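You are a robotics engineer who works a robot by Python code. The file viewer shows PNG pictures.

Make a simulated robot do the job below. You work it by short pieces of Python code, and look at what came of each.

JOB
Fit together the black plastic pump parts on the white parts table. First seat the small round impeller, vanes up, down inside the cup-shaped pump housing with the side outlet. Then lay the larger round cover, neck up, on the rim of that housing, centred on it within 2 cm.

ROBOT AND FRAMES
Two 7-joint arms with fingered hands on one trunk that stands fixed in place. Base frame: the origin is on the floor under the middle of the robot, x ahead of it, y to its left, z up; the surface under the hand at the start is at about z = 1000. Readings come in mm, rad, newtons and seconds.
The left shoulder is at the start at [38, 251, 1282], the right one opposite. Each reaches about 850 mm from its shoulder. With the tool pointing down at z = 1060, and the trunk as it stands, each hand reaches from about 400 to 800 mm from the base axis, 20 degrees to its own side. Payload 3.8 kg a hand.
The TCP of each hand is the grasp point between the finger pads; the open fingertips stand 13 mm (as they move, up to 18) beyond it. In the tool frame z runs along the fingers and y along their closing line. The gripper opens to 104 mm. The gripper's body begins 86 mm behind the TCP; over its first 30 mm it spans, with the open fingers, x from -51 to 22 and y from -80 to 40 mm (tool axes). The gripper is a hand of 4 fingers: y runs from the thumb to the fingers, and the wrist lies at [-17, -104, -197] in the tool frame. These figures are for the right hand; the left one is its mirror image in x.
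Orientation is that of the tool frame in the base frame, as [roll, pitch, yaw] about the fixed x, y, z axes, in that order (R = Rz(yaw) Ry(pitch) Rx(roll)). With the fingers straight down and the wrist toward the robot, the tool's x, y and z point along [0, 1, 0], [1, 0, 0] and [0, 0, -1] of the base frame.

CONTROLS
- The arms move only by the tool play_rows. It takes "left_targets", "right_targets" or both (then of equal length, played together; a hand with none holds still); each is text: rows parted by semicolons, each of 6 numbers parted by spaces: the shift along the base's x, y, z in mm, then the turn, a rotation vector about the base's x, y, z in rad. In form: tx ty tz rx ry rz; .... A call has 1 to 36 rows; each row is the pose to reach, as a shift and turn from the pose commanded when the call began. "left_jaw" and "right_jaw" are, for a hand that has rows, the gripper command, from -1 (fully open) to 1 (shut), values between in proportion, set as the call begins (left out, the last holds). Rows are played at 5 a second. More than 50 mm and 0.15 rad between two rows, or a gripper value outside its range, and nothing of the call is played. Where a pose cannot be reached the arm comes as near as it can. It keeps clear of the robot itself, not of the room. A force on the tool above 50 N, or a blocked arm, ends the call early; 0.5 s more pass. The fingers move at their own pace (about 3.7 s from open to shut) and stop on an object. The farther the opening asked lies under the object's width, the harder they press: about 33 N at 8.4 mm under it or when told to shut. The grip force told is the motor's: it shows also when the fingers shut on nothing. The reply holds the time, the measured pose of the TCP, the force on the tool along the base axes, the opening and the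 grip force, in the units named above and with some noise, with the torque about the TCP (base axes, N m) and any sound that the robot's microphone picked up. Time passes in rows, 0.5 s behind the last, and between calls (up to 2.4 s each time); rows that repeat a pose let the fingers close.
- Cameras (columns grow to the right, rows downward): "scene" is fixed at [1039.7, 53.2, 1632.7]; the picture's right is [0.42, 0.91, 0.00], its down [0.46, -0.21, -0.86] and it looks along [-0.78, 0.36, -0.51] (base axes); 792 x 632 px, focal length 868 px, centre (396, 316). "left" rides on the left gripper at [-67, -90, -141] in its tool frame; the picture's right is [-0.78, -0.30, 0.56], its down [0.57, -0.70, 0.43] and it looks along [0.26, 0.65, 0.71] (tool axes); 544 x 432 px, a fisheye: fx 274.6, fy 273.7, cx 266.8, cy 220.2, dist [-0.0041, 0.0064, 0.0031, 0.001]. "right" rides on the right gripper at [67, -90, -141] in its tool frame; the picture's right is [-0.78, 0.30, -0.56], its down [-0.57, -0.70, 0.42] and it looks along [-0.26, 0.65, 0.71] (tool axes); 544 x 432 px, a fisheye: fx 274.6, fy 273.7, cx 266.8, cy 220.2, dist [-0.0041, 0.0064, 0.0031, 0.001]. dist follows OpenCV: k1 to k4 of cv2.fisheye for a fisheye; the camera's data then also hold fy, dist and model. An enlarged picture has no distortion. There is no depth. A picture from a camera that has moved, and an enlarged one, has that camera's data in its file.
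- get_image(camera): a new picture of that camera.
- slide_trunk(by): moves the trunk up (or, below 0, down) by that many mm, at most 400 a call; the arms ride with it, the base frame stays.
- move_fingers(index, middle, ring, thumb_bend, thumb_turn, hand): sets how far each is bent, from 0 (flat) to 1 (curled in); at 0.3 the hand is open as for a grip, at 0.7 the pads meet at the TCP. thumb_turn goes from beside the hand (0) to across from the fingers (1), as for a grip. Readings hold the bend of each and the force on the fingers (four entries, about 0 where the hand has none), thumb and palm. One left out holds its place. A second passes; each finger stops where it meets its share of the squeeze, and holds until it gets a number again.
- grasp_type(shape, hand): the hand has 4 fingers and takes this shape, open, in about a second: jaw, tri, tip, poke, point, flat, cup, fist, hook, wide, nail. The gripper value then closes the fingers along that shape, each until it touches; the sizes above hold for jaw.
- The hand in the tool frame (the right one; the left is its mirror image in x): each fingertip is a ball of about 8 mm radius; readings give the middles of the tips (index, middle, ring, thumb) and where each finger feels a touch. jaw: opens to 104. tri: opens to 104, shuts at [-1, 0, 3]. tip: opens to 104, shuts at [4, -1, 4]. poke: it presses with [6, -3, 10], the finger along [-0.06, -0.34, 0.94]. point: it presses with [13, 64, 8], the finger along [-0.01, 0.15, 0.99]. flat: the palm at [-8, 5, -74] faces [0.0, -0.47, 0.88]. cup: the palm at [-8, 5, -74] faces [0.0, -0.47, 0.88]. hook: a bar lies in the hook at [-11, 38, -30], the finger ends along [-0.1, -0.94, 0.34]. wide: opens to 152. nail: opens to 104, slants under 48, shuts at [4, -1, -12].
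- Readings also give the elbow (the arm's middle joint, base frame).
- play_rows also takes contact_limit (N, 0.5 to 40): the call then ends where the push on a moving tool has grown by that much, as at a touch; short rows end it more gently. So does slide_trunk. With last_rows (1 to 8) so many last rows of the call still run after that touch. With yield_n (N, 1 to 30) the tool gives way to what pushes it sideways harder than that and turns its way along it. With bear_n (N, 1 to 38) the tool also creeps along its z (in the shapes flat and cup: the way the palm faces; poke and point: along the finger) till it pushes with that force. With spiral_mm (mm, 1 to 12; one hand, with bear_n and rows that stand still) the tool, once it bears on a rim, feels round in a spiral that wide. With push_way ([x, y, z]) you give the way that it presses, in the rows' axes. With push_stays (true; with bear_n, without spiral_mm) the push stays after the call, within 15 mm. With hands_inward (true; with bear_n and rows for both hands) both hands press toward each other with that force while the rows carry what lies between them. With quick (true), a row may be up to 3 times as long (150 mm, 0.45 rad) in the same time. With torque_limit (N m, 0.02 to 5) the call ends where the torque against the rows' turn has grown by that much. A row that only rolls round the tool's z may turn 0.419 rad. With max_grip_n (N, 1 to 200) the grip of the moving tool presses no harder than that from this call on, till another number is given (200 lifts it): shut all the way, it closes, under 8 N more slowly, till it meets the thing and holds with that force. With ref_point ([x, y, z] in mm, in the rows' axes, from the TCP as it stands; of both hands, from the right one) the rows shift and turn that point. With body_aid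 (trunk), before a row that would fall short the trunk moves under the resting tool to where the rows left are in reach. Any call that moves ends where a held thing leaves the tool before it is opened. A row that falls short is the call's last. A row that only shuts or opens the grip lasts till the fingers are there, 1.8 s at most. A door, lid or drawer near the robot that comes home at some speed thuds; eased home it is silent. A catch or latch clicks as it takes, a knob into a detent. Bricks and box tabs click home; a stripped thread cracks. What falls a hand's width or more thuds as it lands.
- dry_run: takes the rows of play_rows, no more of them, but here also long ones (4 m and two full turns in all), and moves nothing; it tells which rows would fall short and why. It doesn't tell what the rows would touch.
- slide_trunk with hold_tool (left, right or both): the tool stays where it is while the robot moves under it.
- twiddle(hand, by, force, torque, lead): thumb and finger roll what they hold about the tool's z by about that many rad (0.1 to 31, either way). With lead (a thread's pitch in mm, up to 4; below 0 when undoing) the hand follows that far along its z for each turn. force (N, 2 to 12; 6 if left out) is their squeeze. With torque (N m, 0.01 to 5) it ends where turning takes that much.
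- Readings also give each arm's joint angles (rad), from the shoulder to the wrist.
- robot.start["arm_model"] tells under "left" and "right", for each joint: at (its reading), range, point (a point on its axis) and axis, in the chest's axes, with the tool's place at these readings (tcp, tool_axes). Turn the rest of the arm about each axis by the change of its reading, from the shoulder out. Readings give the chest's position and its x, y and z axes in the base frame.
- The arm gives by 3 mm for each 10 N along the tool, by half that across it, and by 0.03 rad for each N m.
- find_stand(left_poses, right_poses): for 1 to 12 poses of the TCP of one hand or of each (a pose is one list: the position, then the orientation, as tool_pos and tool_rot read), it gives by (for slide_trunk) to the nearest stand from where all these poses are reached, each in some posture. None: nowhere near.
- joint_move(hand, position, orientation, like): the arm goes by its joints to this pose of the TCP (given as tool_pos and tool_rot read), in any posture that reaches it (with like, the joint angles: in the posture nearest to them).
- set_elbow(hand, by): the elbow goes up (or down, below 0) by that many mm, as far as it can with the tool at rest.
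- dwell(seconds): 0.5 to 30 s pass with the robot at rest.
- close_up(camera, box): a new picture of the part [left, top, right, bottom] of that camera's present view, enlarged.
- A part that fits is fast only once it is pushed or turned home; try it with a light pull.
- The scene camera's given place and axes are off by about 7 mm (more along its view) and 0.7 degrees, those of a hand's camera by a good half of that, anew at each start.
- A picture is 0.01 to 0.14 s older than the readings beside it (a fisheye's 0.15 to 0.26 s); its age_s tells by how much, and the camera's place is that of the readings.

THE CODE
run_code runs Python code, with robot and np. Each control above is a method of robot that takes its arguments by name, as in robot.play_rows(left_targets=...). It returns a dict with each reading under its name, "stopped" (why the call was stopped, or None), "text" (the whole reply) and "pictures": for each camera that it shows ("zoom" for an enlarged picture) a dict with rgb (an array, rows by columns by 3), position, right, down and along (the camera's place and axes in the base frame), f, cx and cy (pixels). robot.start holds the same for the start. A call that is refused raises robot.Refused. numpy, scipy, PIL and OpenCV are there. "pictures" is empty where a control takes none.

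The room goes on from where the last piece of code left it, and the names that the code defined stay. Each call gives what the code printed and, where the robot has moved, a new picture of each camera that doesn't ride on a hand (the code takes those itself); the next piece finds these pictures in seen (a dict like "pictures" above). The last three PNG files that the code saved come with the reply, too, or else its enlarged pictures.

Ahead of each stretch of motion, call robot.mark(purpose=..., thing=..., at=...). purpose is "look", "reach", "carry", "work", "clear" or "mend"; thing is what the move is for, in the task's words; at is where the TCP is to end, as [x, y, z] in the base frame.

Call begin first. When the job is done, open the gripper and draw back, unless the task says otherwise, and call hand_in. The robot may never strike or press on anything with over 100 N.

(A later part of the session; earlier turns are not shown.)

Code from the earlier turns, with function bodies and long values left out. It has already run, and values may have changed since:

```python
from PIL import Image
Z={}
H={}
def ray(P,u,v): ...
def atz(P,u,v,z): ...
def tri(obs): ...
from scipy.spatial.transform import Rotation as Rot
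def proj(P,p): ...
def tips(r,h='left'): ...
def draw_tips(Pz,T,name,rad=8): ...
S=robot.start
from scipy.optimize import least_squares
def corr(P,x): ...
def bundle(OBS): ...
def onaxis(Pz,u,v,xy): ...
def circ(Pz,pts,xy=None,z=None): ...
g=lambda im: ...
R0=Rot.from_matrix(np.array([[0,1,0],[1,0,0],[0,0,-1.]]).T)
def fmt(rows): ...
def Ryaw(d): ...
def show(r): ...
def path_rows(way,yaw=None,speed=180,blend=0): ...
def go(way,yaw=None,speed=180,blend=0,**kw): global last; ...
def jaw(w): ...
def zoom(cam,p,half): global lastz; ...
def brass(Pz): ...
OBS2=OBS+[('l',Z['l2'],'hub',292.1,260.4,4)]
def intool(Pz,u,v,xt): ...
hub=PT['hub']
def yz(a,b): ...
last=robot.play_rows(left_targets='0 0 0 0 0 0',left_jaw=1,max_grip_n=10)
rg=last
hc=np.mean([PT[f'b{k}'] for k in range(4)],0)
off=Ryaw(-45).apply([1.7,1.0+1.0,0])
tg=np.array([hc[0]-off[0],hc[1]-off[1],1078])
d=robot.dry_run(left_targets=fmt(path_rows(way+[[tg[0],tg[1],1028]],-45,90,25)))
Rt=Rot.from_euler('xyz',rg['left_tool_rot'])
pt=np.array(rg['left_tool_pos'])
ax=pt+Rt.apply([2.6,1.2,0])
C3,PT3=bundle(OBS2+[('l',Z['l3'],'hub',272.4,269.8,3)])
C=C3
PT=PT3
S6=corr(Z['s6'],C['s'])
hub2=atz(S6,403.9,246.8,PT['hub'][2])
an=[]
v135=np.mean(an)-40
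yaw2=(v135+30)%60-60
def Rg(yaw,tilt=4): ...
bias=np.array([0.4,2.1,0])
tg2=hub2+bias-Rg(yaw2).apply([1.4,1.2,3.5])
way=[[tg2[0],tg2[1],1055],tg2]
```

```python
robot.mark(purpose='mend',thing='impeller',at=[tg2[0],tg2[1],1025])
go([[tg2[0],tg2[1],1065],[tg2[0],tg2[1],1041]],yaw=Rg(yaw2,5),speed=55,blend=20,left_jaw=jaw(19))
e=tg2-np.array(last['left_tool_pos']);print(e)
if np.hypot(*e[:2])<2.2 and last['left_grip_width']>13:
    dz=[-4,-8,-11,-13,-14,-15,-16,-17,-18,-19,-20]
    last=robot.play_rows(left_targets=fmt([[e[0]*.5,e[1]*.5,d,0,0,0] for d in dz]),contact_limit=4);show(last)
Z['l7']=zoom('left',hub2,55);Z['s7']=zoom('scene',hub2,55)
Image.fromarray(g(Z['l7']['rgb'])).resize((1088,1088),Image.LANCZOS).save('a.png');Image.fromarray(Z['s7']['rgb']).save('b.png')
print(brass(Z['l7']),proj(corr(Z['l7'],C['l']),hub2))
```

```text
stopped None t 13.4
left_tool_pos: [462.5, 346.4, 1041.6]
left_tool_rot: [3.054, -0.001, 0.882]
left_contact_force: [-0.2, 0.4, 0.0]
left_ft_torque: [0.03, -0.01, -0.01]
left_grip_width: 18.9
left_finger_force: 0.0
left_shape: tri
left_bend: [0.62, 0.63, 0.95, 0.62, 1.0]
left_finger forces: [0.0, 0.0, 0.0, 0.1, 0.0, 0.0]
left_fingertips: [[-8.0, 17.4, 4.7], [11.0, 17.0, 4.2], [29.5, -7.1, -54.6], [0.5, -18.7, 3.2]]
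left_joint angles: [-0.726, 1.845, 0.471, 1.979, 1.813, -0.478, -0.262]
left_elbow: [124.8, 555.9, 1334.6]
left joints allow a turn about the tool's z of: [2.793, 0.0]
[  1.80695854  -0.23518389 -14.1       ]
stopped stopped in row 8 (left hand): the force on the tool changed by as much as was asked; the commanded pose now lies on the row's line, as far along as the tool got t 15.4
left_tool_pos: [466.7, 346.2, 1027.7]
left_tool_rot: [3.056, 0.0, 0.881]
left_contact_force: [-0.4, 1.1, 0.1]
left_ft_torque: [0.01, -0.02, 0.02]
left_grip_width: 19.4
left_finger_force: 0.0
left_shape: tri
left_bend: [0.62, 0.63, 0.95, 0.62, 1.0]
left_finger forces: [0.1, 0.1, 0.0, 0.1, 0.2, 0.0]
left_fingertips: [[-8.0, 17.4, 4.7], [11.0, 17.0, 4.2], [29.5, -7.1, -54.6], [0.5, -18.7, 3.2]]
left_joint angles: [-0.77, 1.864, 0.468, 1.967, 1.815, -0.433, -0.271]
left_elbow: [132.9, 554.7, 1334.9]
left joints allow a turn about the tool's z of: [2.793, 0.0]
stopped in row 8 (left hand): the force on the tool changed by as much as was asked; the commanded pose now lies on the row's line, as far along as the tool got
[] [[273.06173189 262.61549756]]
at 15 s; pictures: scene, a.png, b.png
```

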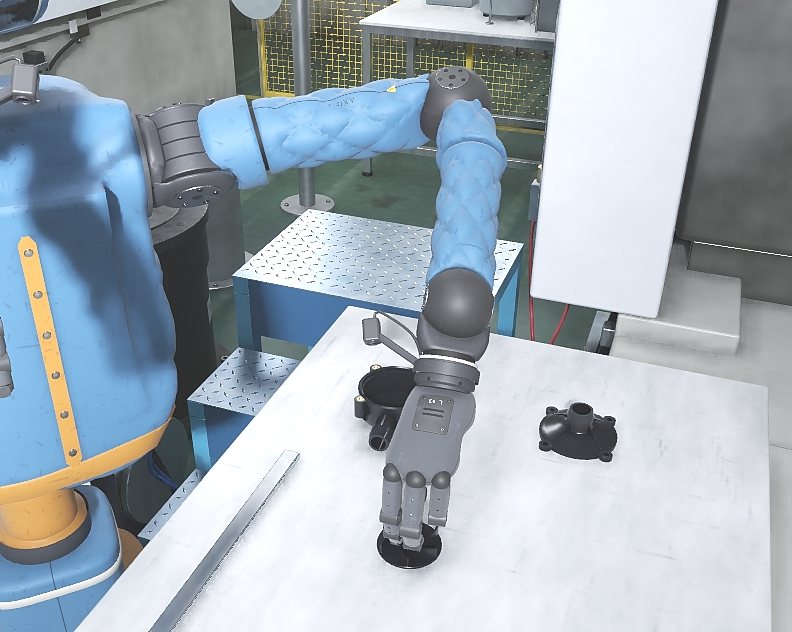

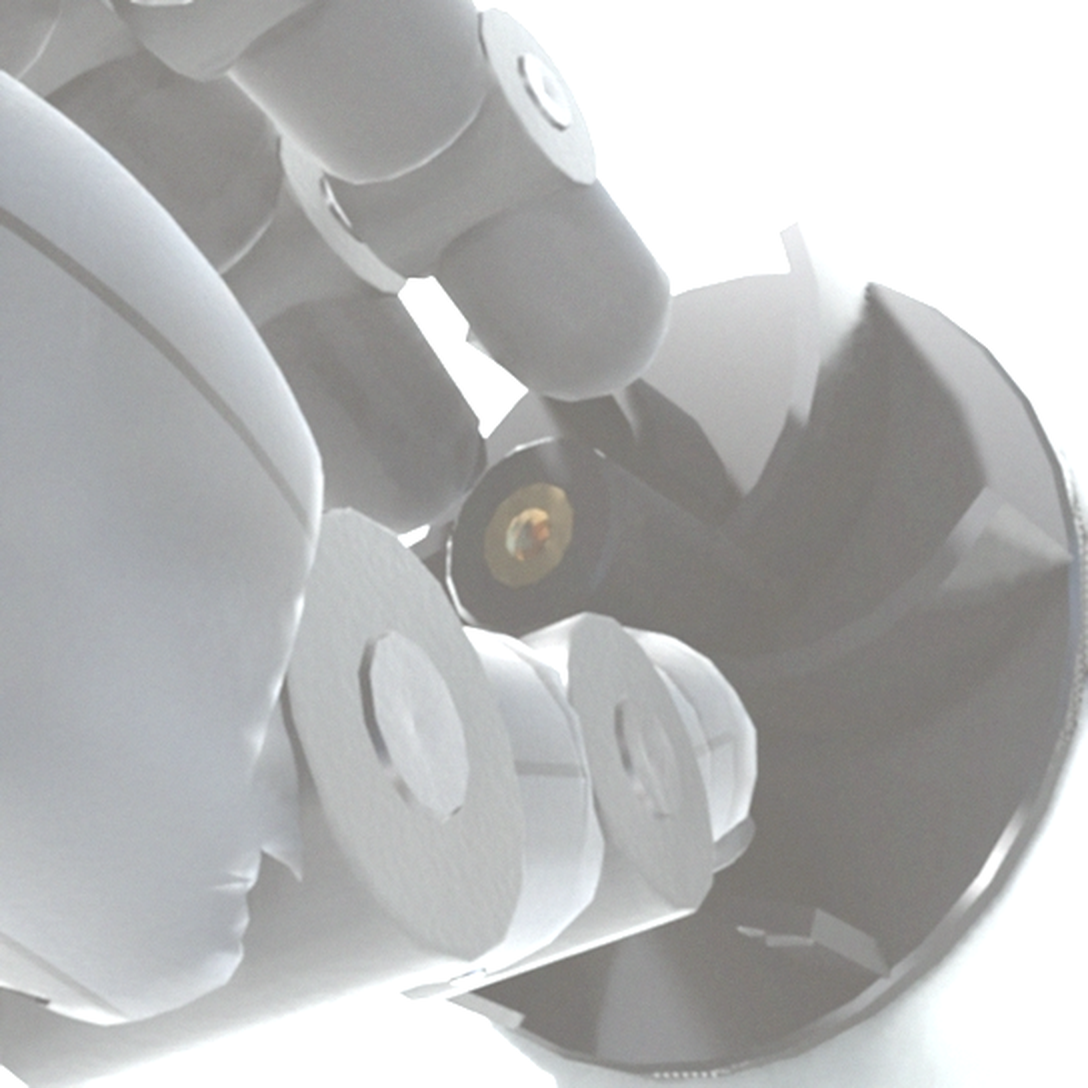

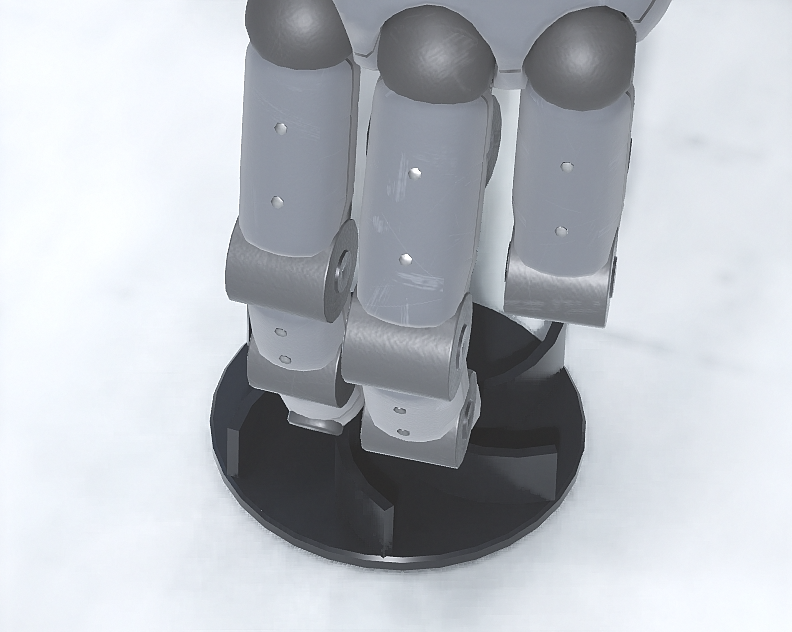

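```python
last=robot.play_rows(left_targets=fmt([[-1.5,0,-1,0,0,0]]*4),bear_n=4);show(last)
def touches(r):
    R=Rot.from_euler('xyz',r['left_tool_rot'])
    for t in r.get('left_touch',[]) or []:
        if t is not None and not isinstance(t,str): print('touch',(np.array(r['left_tool_pos'])+R.apply(t)).round(1))
print(tips(last).round(1));print(last.get('left_touch'));touches(last)
```

```text
stopped None t 16.5
left_tool_pos: [462.9, 346.0, 1028.5]
left_tool_rot: [3.054, -0.003, 0.881]
left_contact_force: [0.3, 0.2, 6.1]
left_mean force: [-0.01, 0.69, 5.15]
left_ft_torque: [0.06, 0.08, -0.01]
left_grip_width: 18.1
left_finger_force: 0.2
left_shape: tri
left_bend: [0.62, 0.63, 0.95, 0.63, 1.0]
left_finger forces: [0.0, 0.0, 0.1, 0.1, 5.5, 0.0]
left_fingertips: [[-8.0, 17.4, 4.7], [11.0, 17.0, 4.2], [29.5, -7.1, -54.6], [0.5, -18.7, 3.2]]
left_touch: [-, -, -, [6.4, -19.6, 12.6]]
left_joint angles: [-0.766, 1.864, 0.463, 1.972, 1.801, -0.428, -0.26]
left_elbow: [133.9, 557.8, 1336.1]
left joints allow a turn about the tool's z of: [0.0, 0.0]
[[ 471.5  328.5 1025.3]
 [ 483.3  343.5 1025.8]
 [ 472.4  376.2 1082.4]
 [ 449.1  358.1 1023.7]]
[None, None, None, [6.4, -19.6, 12.6]]
touch [ 452.8  362.7 1014.3]
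at 16 s; pictures: scene
```

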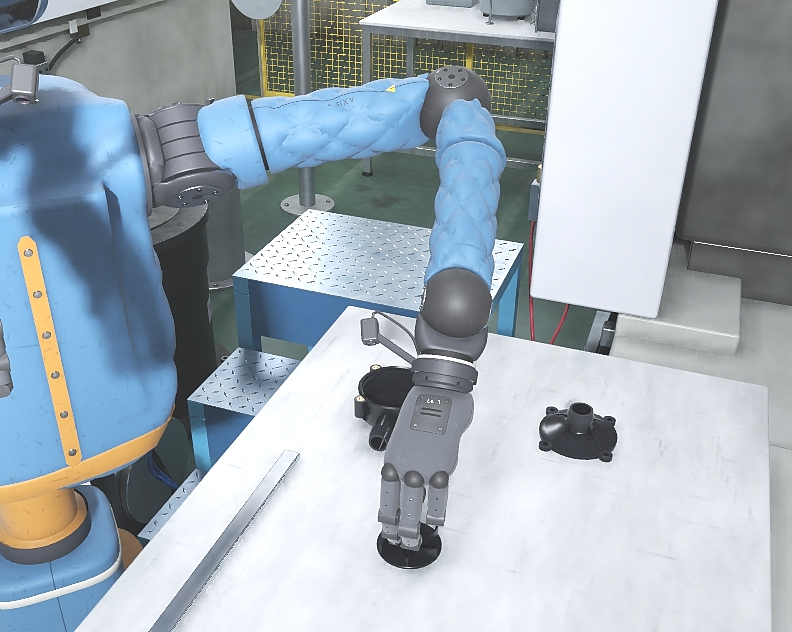

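```python
Mt=np.array([R0.inv().apply(H['left'][k]) for k in ('right','down','along')]);
Rs=Rot.from_euler('xyz',S['left_tool_rot']);Mt=np.array([Rs.inv().apply(H['left'][k]) for k in ('right','down','along')])
def toolcam(Pz,d=np.zeros(3)):
    Q=dict(Pz);Q['position']=np.array([-67,-90,-141.])+d;Q['right'],Q['down'],Q['along']=Mt
    return corr(Q,C['l'])
q=atz(toolcam(Z['l4']),268.3,258.3,1.1);print('first grip, hub by camera',q)
dcam=np.array([2.6,1.2,1.1])-q
Z['l8']=zoom('left',hub2,55);Z['s8']=zoom('scene',hub2,55)
Image.fromarray(g(Z['l8']['rgb'])).resize((1088,1088),Image.LANCZOS).save('a.png');Image.fromarray(Z['s8']['rgb']).save('b.png')
print('before press',atz(toolcam(Z['l7'],dcam),264.5,267.5,1.8))
print({k:Z['l8'][k] for k in ('f','cx','cy')},{k:Z['l7'][k] for k in ('f','cx','cy')})
```

```text
first grip, hub by camera [0.71030756 3.62566331 1.1       ]
before press [2.12364396 0.62165962 1.8       ]
{'f': 1273.9, 'cx': 255.3, 'cy': 38.7} {'f': 1272.6, 'cx': 250.6, 'cy': 38.7}
at 16 s; pictures: a.png, b.png
```

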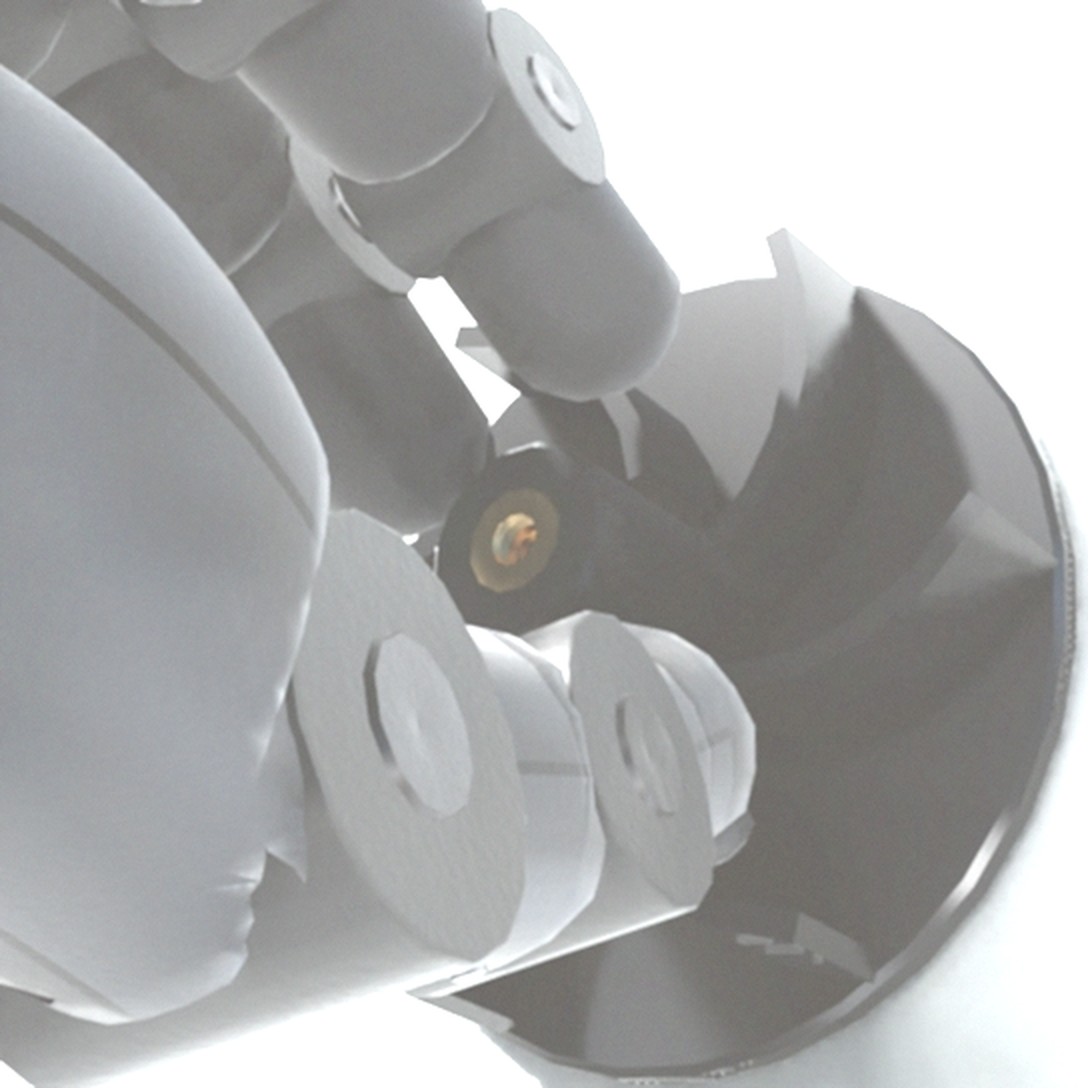

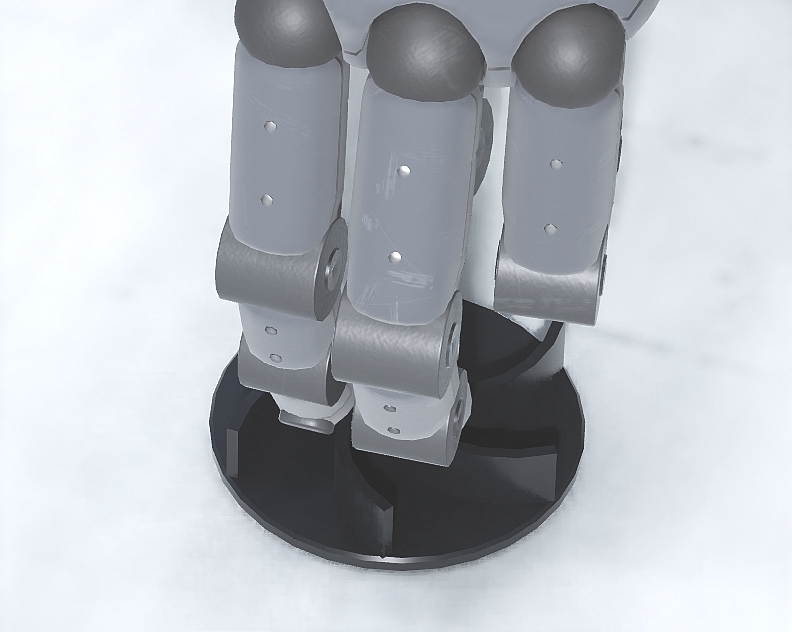

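```python
ht=atz(toolcam(Z['l8'],dcam),257.3,269.7,2.8);print('hub in tool',ht)
Rn=Rot.from_euler('xyz',last['left_tool_rot'])
robot.mark(purpose='mend',thing='impeller',at=[462,342,1024])
last=robot.move_fingers(index=0.05,hand='left');show(last)
Rw=Rg(-48.6,2.5)
sh=Rn.apply(ht)-Rw.apply([5.9,-0.7,3.6]);sh[2]=0;rv=(Rw*Rn.inv()).as_rotvec();print(sh,rv)
```

```text
hub in tool [4.5045729  2.14157755 2.8       ]
stopped None t 17.7
left_tool_pos: [463.0, 346.0, 1028.6]
left_tool_rot: [3.054, -0.003, 0.881]
left_contact_force: [-0.2, 0.8, 5.6]
left_mean force: [-0.28, 0.5, 5.96]
left_ft_torque: [0.08, 0.08, 0.02]
left_grip_width: 39.3
left_finger_force: 2.4
left_shape: fingers
left_bend: [0.47, 0.63, 0.95, 0.63, 1.0]
left_finger forces: [0.0, 0.0, 0.0, 0.0, 5.6, 0.0]
left_fingertips: [[-10.4, 35.8, 5.3], [11.0, 17.0, 4.2], [29.5, -7.1, -54.6], [0.5, -18.7, 3.2]]
left_touch: [-, -, -, [5.3, -19.7, 12.0]]
left_joint angles: [-0.766, 1.864, 0.463, 1.972, 1.801, -0.429, -0.26]
left_elbow: [133.4, 556.4, 1334.2]
[ 0.63912457 -2.34131598  0.        ] [ 0.02844479  0.03371025 -0.1583421 ]
at 18 s; pictures: scene
```

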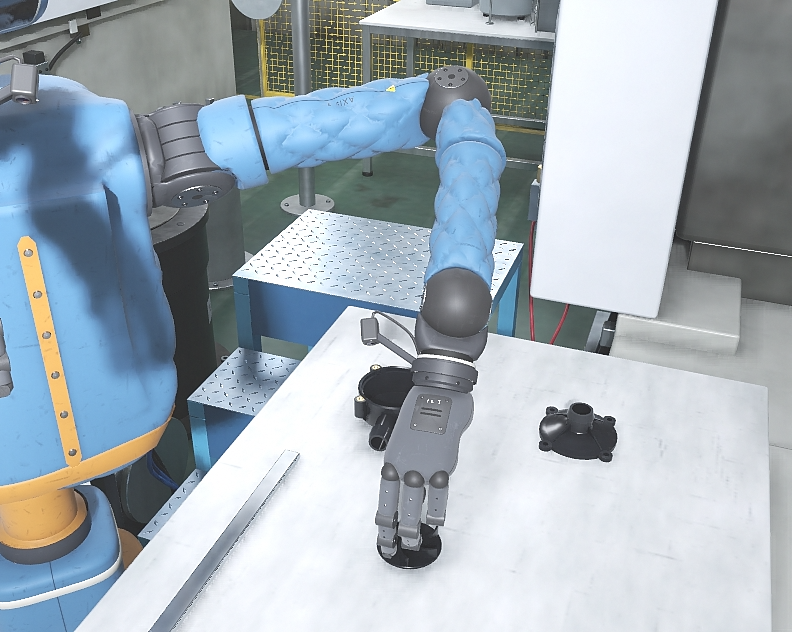

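```python
rows=[[0,0,3,0,0,0],[sh[0]*.5,sh[1]*.5,3,*(rv*.4)],[sh[0],sh[1],3,*(rv*.85)],[sh[0],sh[1],2.5,*rv]]+[[sh[0],sh[1],d,*rv] for d in (1.3,0,-1.2,-2.4,-3.5)]
last=robot.play_rows(left_targets=fmt(rows));show(last);touches(last)
Z['l9']=zoom('left',hub2,55);Z['s9']=zoom('scene',hub2,55)
Image.fromarray(g(Z['l9']['rgb'])).resize((1088,1088),Image.LANCZOS).save('a.png');Image.fromarray(Z['s9']['rgb']).save('b.png')
```

```text
stopped None t 20.0
left_tool_pos: [464.3, 343.3, 1023.8]
left_tool_rot: [3.097, 0.005, 0.728]
left_contact_force: [-0.2, -0.5, 2.2]
left_ft_torque: [0.06, 0.01, -0.01]
left_grip_width: 73.7
left_finger_force: 2.5
left_shape: fingers
left_bend: [0.22, 0.63, 0.95, 0.64, 1.0]
left_finger forces: [0.1, 0.4, 0.0, 0.0, 3.4, 0.1]
left_fingertips: [[-12.8, 69.6, -1.9], [11.0, 17.0, 4.2], [29.5, -7.1, -54.6], [-0.9, -17.9, 2.9]]
left_touch: [-, [6.7, 20.7, 9.8], -, [2.6, -18.7, 7.6]]
left_joint angles: [-0.894, 1.899, 0.595, 1.883, 2.051, -0.532, -0.595]
left_elbow: [148.6, 547.9, 1333.1]
left joints allow a turn about the tool's z of: [2.269, -0.175]
touch [ 483.3  332.  1014.9]
touch [ 454.   358.7 1015.4]
at 20 s; pictures: scene, a.png, b.png
```

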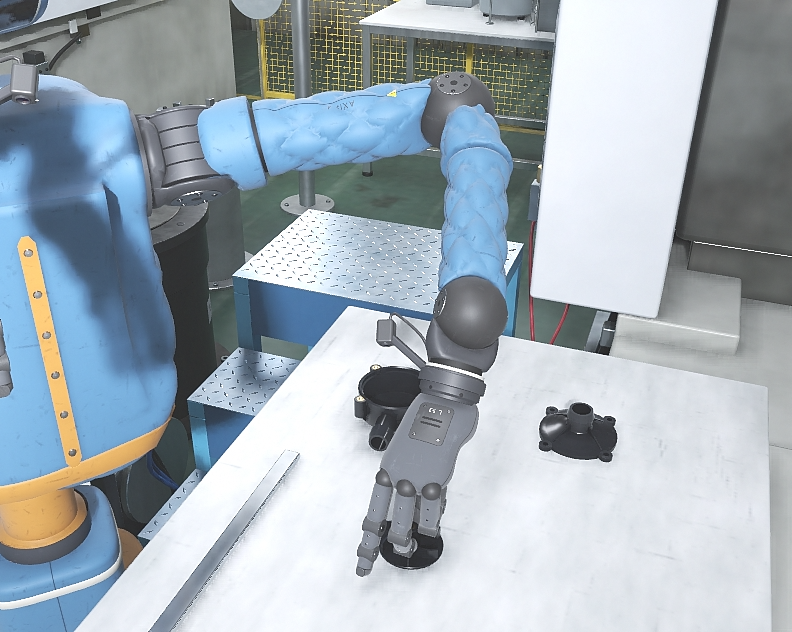

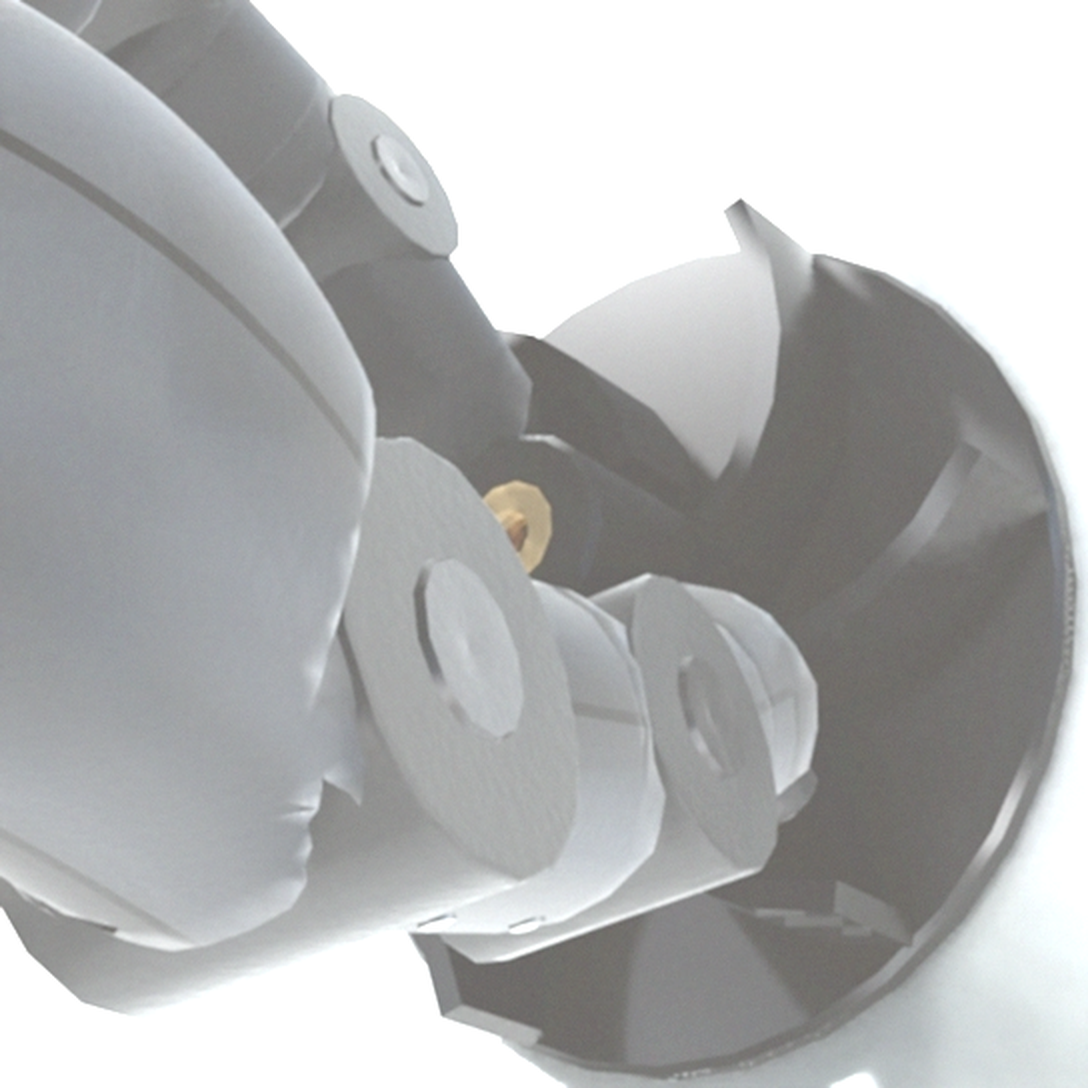

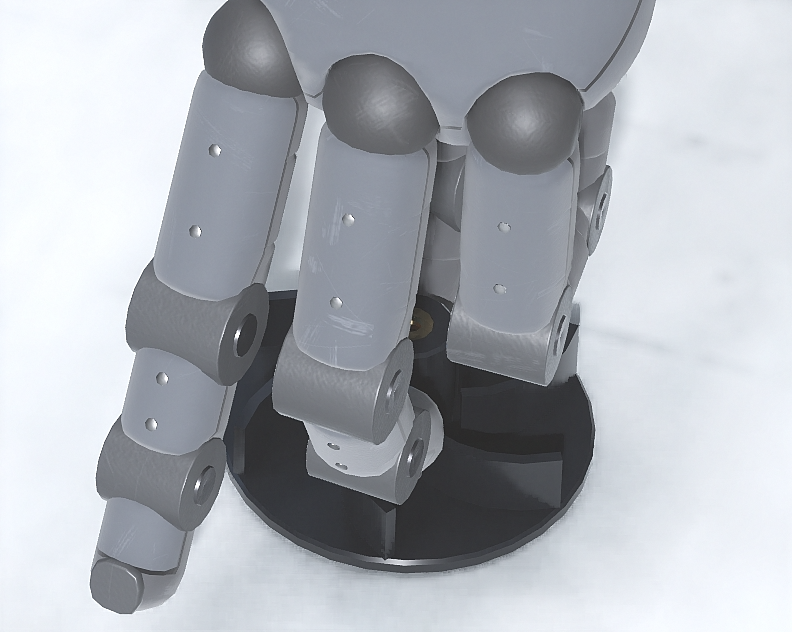

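```python
ht=atz(toolcam(Z['l9'],dcam),253.5,266.3,-2.6);print('hub in tool',ht)
S9=corr(Z['s9'],C['s']);print(atz(S9,411,326,hub2[2])-hub2)
h3=atz(S9,411,326,hub2[2])
for u,v in [(388,512),(561,457)]:
    q=atz(S9,u,v,hub2[2]-11.7)-h3;print(np.hypot(*q[:2]).round(1),np.degrees(np.arctan2(q[1],q[0]))%60)
Rn=Rot.from_euler('xyz',last['left_tool_rot']);print(Rn.inv().apply(h3+bias-last['left_tool_pos']))
```

```text
hub in tool [ 6.58744195 -1.43400348 -2.6       ]
[2.37921033 1.39149611 0.        ]
32.0 27.26911866617931
31.7 28.064374142353437
[ 6.20605434 -0.25517022 -2.88537903]
at 20 s; pictures: none, as the robot has not moved
```

```python
d=Rn.apply([0.7,0,0])
last=robot.play_rows(left_targets=fmt([[d[0],d[1],1.4,0,0,0]]),max_grip_n=6);show(last)
last=robot.move_fingers(middle=0.74,thumb_bend=0.74,hand='left');show(last);touches(last)
Z['l10']=zoom('left',h3,55);Z['s10']=zoom('scene',h3,55)
Image.fromarray(g(Z['l10']['rgb'])).resize((1088,1088),Image.LANCZOS).save('a.png');Image.fromarray(Z['s10']['rgb']).save('b.png')
```

```text
stopped stopped in row 1 (left hand): the held thing left the tool; the commanded pose is now the measured one t 20.7
left_tool_pos: [464.9, 343.1, 1023.1]
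left_tool_rot: [3.097, 0.005, 0.728]
left_contact_force: [-0.2, -0.3, 0.7]
left_ft_torque: [-0.03, -0.07, 0.0]
left_grip_width: 77.8
left_finger_force: 0.7
left_shape: fingers
left_bend: [0.19, 0.63, 0.95, 0.54, 1.0]
left_finger forces: [0.0, 0.1, 0.0, 0.0, 1.2, 0.0]
left_fingertips: [[-14.5, 72.4, -4.7], [11.0, 17.0, 4.2], [29.5, -7.1, -54.6], [-0.9, -17.9, 2.9]]
left_touch: [-, -, -, [1.5, -18.1, 9.4]]
left_joint angles: [-0.892, 1.897, 0.595, 1.883, 2.051, -0.536, -0.595]
left_elbow: [150.6, 551.4, 1332.3]
left joints allow a turn about the tool's z of: [2.269, -0.175]
stopped in row 1 (left hand): the held thing left the tool; the commanded pose is now the measured one
stopped None t 21.9
left_tool_pos: [464.8, 343.1, 1023.1]
left_tool_rot: [3.097, 0.005, 0.728]
left_contact_force: [0.5, -0.8, 0.7]
left_mean force: [0.06, 0.35, 0.52]
left_ft_torque: [0.0, 0.0, 0.0]
left_grip_width: 77.6
left_finger_force: 2.8
left_shape: fingers
left_bend: [0.15, 0.69, 0.95, 0.66, 1.0]
left_finger forces: [0.0, 2.1, 0.0, 0.1, 3.0, 0.1]
left_fingertips: [[-14.0, 77.9, -7.9], [10.9, 12.0, 1.7], [29.5, -7.1, -54.6], [-1.9, -13.2, 2.9]]
left_touch: [-, [10.4, 6.2, 3.2], -, [0.6, -10.6, 6.4]]
left_joint angles: [-0.892, 1.897, 0.595, 1.883, 2.051, -0.536, -0.595]
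left_elbow: [150.6, 551.4, 1332.3]
touch [ 476.8  345.3 1020.1]
touch [ 458.4  351.2 1016.2]
at 22 s; pictures: scene, a.png, b.png
```

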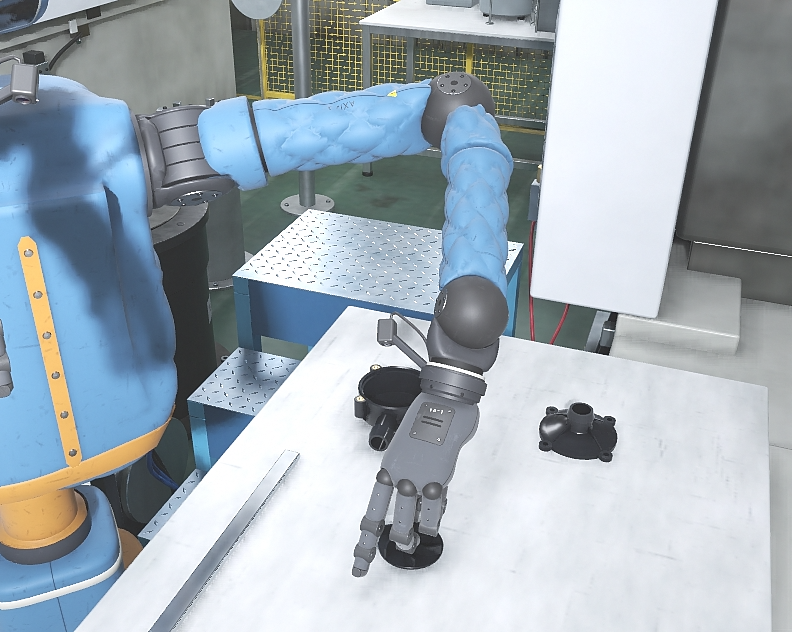

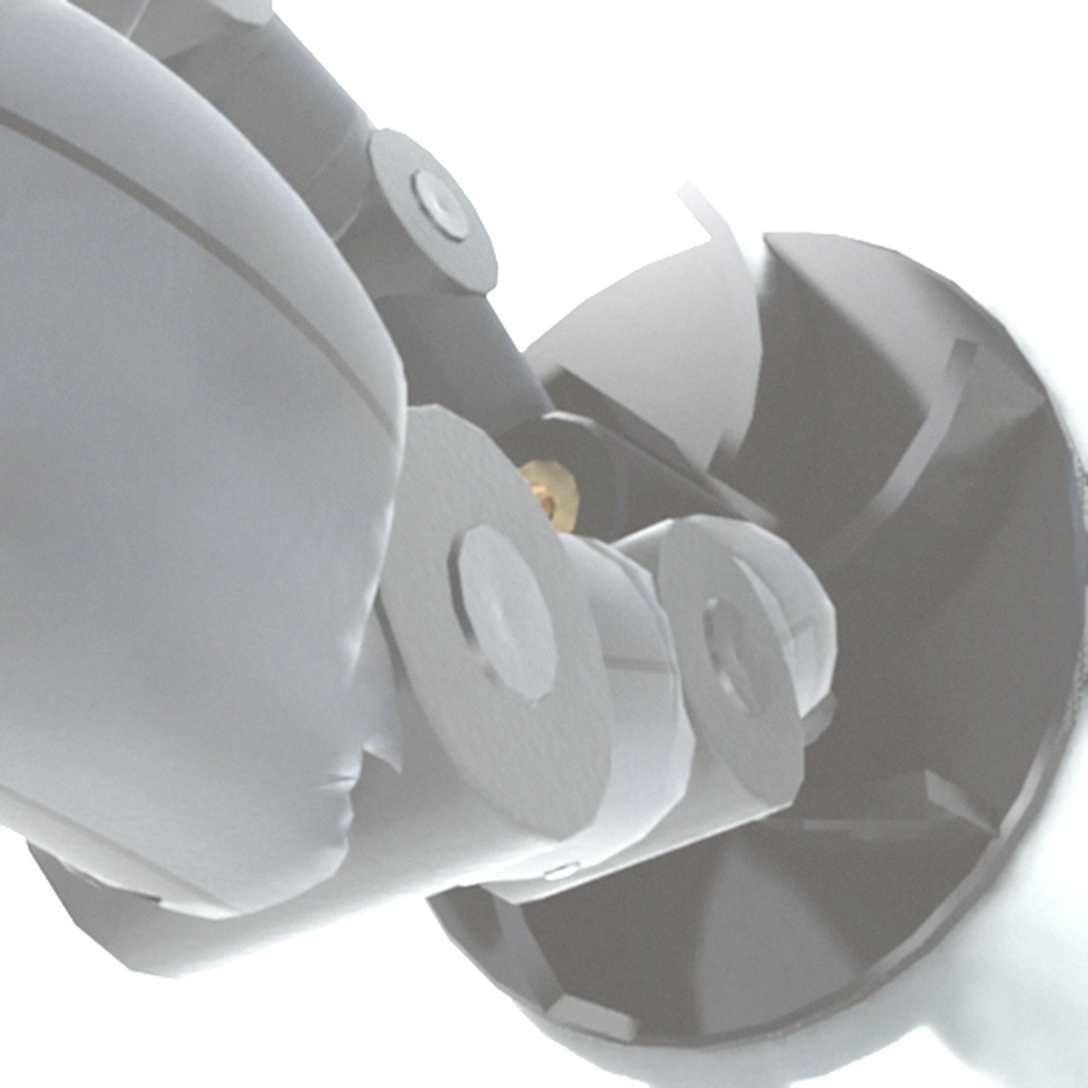

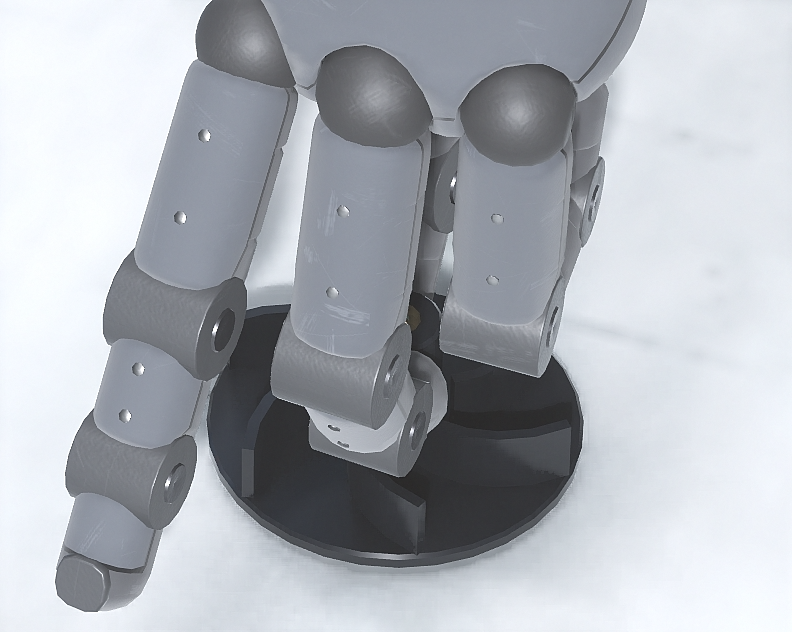

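```python
print('hub in tool',atz(toolcam(Z['l10'],dcam),267.5,253.5,-2.9))
robot.mark(purpose='carry',thing='impeller',at=[258,423,1028])
last=robot.play_rows(left_targets=fmt([[0,0,d,0,0,0] for d in (0.3,0.8,1.6,3,6,10)]));show(last);touches(last)
def zb(cam,box): return robot.close_up(camera=cam,box=box)['pictures']['zoom']
Rn=Rot.from_euler('xyz',last['left_tool_rot'])
hp=np.array(last['left_tool_pos'])+Rn.apply([4,0,-3])
Z['l11']=zoom('left',hp,60);Z['s11']=zoom('scene',h3,55)
Image.fromarray(g(Z['l11']['rgb'])).resize((1088,1088),Image.LANCZOS).save('a.png');Image.fromarray(Z['s11']['rgb']).save('b.png')
```

```text
hub in tool [ 5.97029294  0.27405022 -2.9       ]
stopped None t 23.5
left_tool_pos: [466.2, 343.0, 1032.7]
left_tool_rot: [3.097, 0.005, 0.728]
left_contact_force: [-0.8, 0.1, -0.4]
left_ft_torque: [-0.01, 0.01, 0.0]
left_grip_width: 77.4
left_finger_force: 1.7
left_shape: fingers
left_bend: [0.16, 0.69, 0.95, 0.66, 1.0]
left_finger forces: [0.0, 1.9, 0.0, 0.0, 2.5, 0.1]
left_fingertips: [[-13.1, 76.7, -7.1], [11.4, 11.2, 2.2], [29.5, -7.1, -54.6], [-1.9, -13.2, 2.9]]
left_touch: [-, [9.6, 4.6, 2.5], -, [0.9, -9.4, 4.2]]
left_joint angles: [-0.866, 1.894, 0.595, 1.888, 2.047, -0.557, -0.581]
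left_elbow: [147.9, 550.2, 1336.6]
left joints allow a turn about the tool's z of: [2.618, -0.175]
touch [ 476.5  345.9 1030.4]
touch [ 460.7  350.5 1028.1]
at 24 s; pictures: scene, a.png, b.png
```

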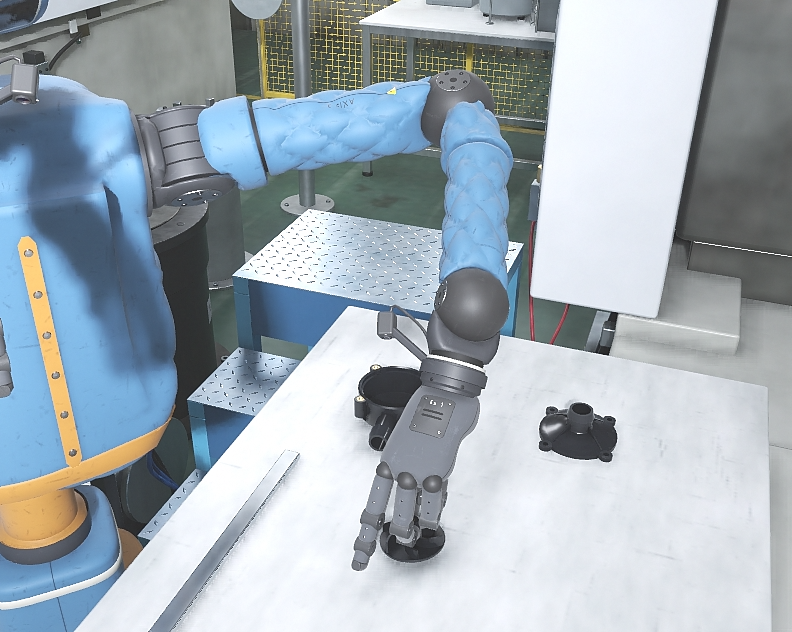

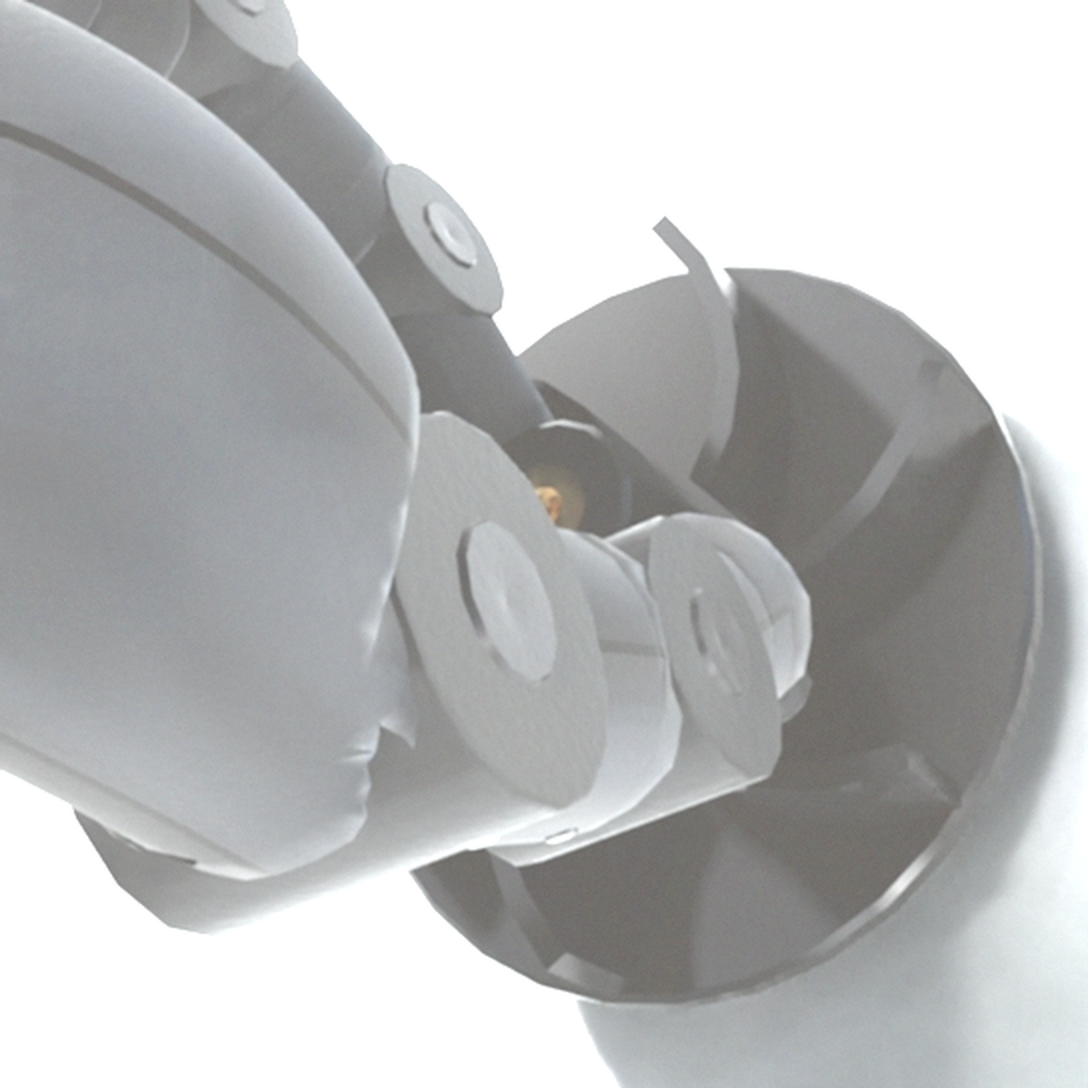

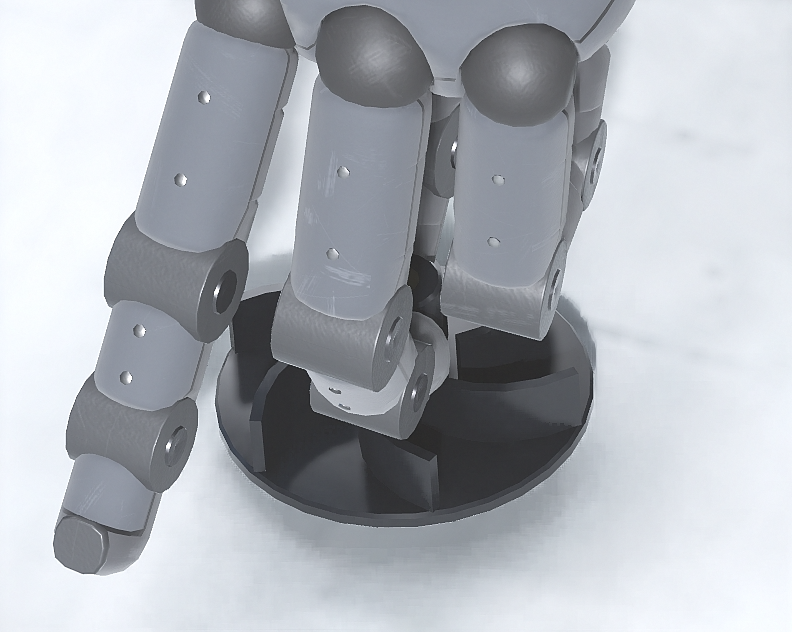

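```python
def fitdisc(views,c0,R=32.6):
    def f(x):
        n=np.array([x[3],x[4],1.]);n/=np.linalg.norm(n);res=[]
        for Pz,pts in views:
            for u,v in pts:
                o,d=ray(Pz,u,v);p=o+d*((x[:3]-o)@n)/(d@n);res.append(np.linalg.norm(p-x[:3])-R)
        return res
    s=least_squares(f,[*c0,0,0]);return s.x.round(3),np.abs(s.fun).max().round(2)
pl11=np.array([(760,268),(940,350),(1035,570),(960,805),(830,950),(650,1000),(500,960),(415,875),(520,355),(630,288)])/2
ps11=[(216,400),(262,472),(437,513),(350,515),(593,385),(578,424),(255,296),(560,320)]
pl10=np.array([(800,233),(980,310),(1082,560),(998,835),(870,975),(680,1040),(520,1000),(430,900),(530,350),(650,275)])/2
ps10=[(208,425),(250,498),(417,555),(330,545),(581,420),(570,475),(250,313),(560,365)]
print('on table',fitdisc([(corr(Z['l10'],C['l']),pl10),(corr(Z['s10'],C['s']),ps10)],[467,345,1004]))
print('lifted',fitdisc([(corr(Z['l11'],C['l']),pl11),(corr(Z['s11'],C['s']),ps11)],[467,345,1014]))
print('tool, table',fitdisc([(toolcam(Z['l10'],dcam),pl10)],[5,0,19]))
print('tool, lifted',fitdisc([(toolcam(Z['l11'],dcam),pl11)],[5,0,19]))
print('outlet',tri([(corr(Z['h'],C['s']),281,516),(corr(Z['lh'],C['l']),232,62)]))
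hc=np.mean([PT[f'b{k}'] for k in range(4)],0);print(hc)
```

```text
on table (array([ 468.027,  345.272, 1005.649,    0.061,    0.012]), np.float64(1.13))
lifted (array([ 470.044,  346.057, 1014.421,   -0.022,   -0.022]), np.float64(1.9))
tool, table (array([ 7.065, -0.1  , 22.044,  0.012, -0.05 ]), np.float64(0.56))
tool, lifted (array([ 8.464, -0.389, 21.353,  0.09 , -0.008]), np.float64(0.45))
outlet (array([ 325.4,  373.8, 1019.3]), [0.2, 0.2])
[ 261.76197768  426.02434305 1041.4063298 ]
at 24 s; pictures: none, as the robot has not moved
```

```python
Rp=Ryaw(-55)*Rot.from_euler('y',-0.07);print(Rp.apply([0.078,0,1]))
disc=np.array([7.5,-0.8,21.5])
tg=hc+bias*.5-Rp.apply(disc);tg[2]=1075;print(tg)
p=np.array(last['left_tool_pos'])
way=[[p[0]-25,p[1]+8,1085],[tg[0]+8,tg[1]-3,1085],tg]
d=robot.dry_run(left_targets=fmt(path_rows(way+[[tg[0],tg[1],1025]],Rp,70,30)));print(d['text'])
if d['text'].startswith('every'):
    robot.mark(purpose='carry',thing='impeller',at=[tg[0],tg[1],1028])
    go(way,yaw=Rp,speed=65,blend=30);touches(last)
    Z['l12']=zoom('left',hc+[0,0,5],85);Z['s12']=zoom('scene',hc+[0,0,5],55)
    Image.fromarray(g(Z['l12']['rgb'])).resize((1088,1088),Image.LANCZOS).save('a.png');Image.fromarray(g(Z['s12']['rgb'])).save('b.png')
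    print(brass(Z['l12']),proj(corr(Z['l12'],C['l']),np.array([PT[f'b{k}'] for k in range(4)])))
```

```text
[ 0.00644356  0.00451183 -1.00300654]
[ 257.52406154  422.99026104 1075.        ]
every row is in reach
left fingertips at the last pose, as now bent (base frame): [[290.0, 353.0, 1034.0], [272.0, 421.0, 1023.0], [280.0, 449.0, 1078.0], [247.0, 434.0, 1023.0]]
stopped None t 28.0
left_tool_pos: [256.2, 424.0, 1076.3]
left_tool_rot: [-3.141, 0.069, 0.607]
left_contact_force: [0.5, -0.1, 1.1]
left_ft_torque: [0.03, 0.01, 0.01]
left_grip_width: 77.4
left_finger_force: 2.2
left_shape: fingers
left_bend: [0.16, 0.69, 0.95, 0.66, 1.0]
left_finger forces: [0.0, 1.9, 0.1, 0.0, 2.4, 0.0]
left_fingertips: [[-13.1, 76.7, -7.1], [11.4, 11.2, 2.2], [29.5, -7.1, -54.6], [-1.9, -13.2, 2.9]]
left_touch: [-, [9.6, 5.1, 1.4], -, [1.9, -8.7, 3.1]]
left_joint angles: [-0.625, 0.965, 1.026, 2.222, 1.829, -1.606, -0.684]
left_elbow: [-50.1, 530.7, 1144.0]
left joints allow a turn about the tool's z of: [2.967, -0.698]
touch [ 266.9  425.2 1074.2]
touch [ 252.6  432.1 1073.1]
[array([252.6, 435.9,  31.8,  39.4]), array([448.3, 244.5,  34.9,  36.4])] [[288.03868933  90.62807157]
 [132.71291263 248.69529998]
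 [251.03558152 443.26141966]
 [447.77375621 246.76940507]]
at 28 s; pictures: scene, a.png, b.png
```

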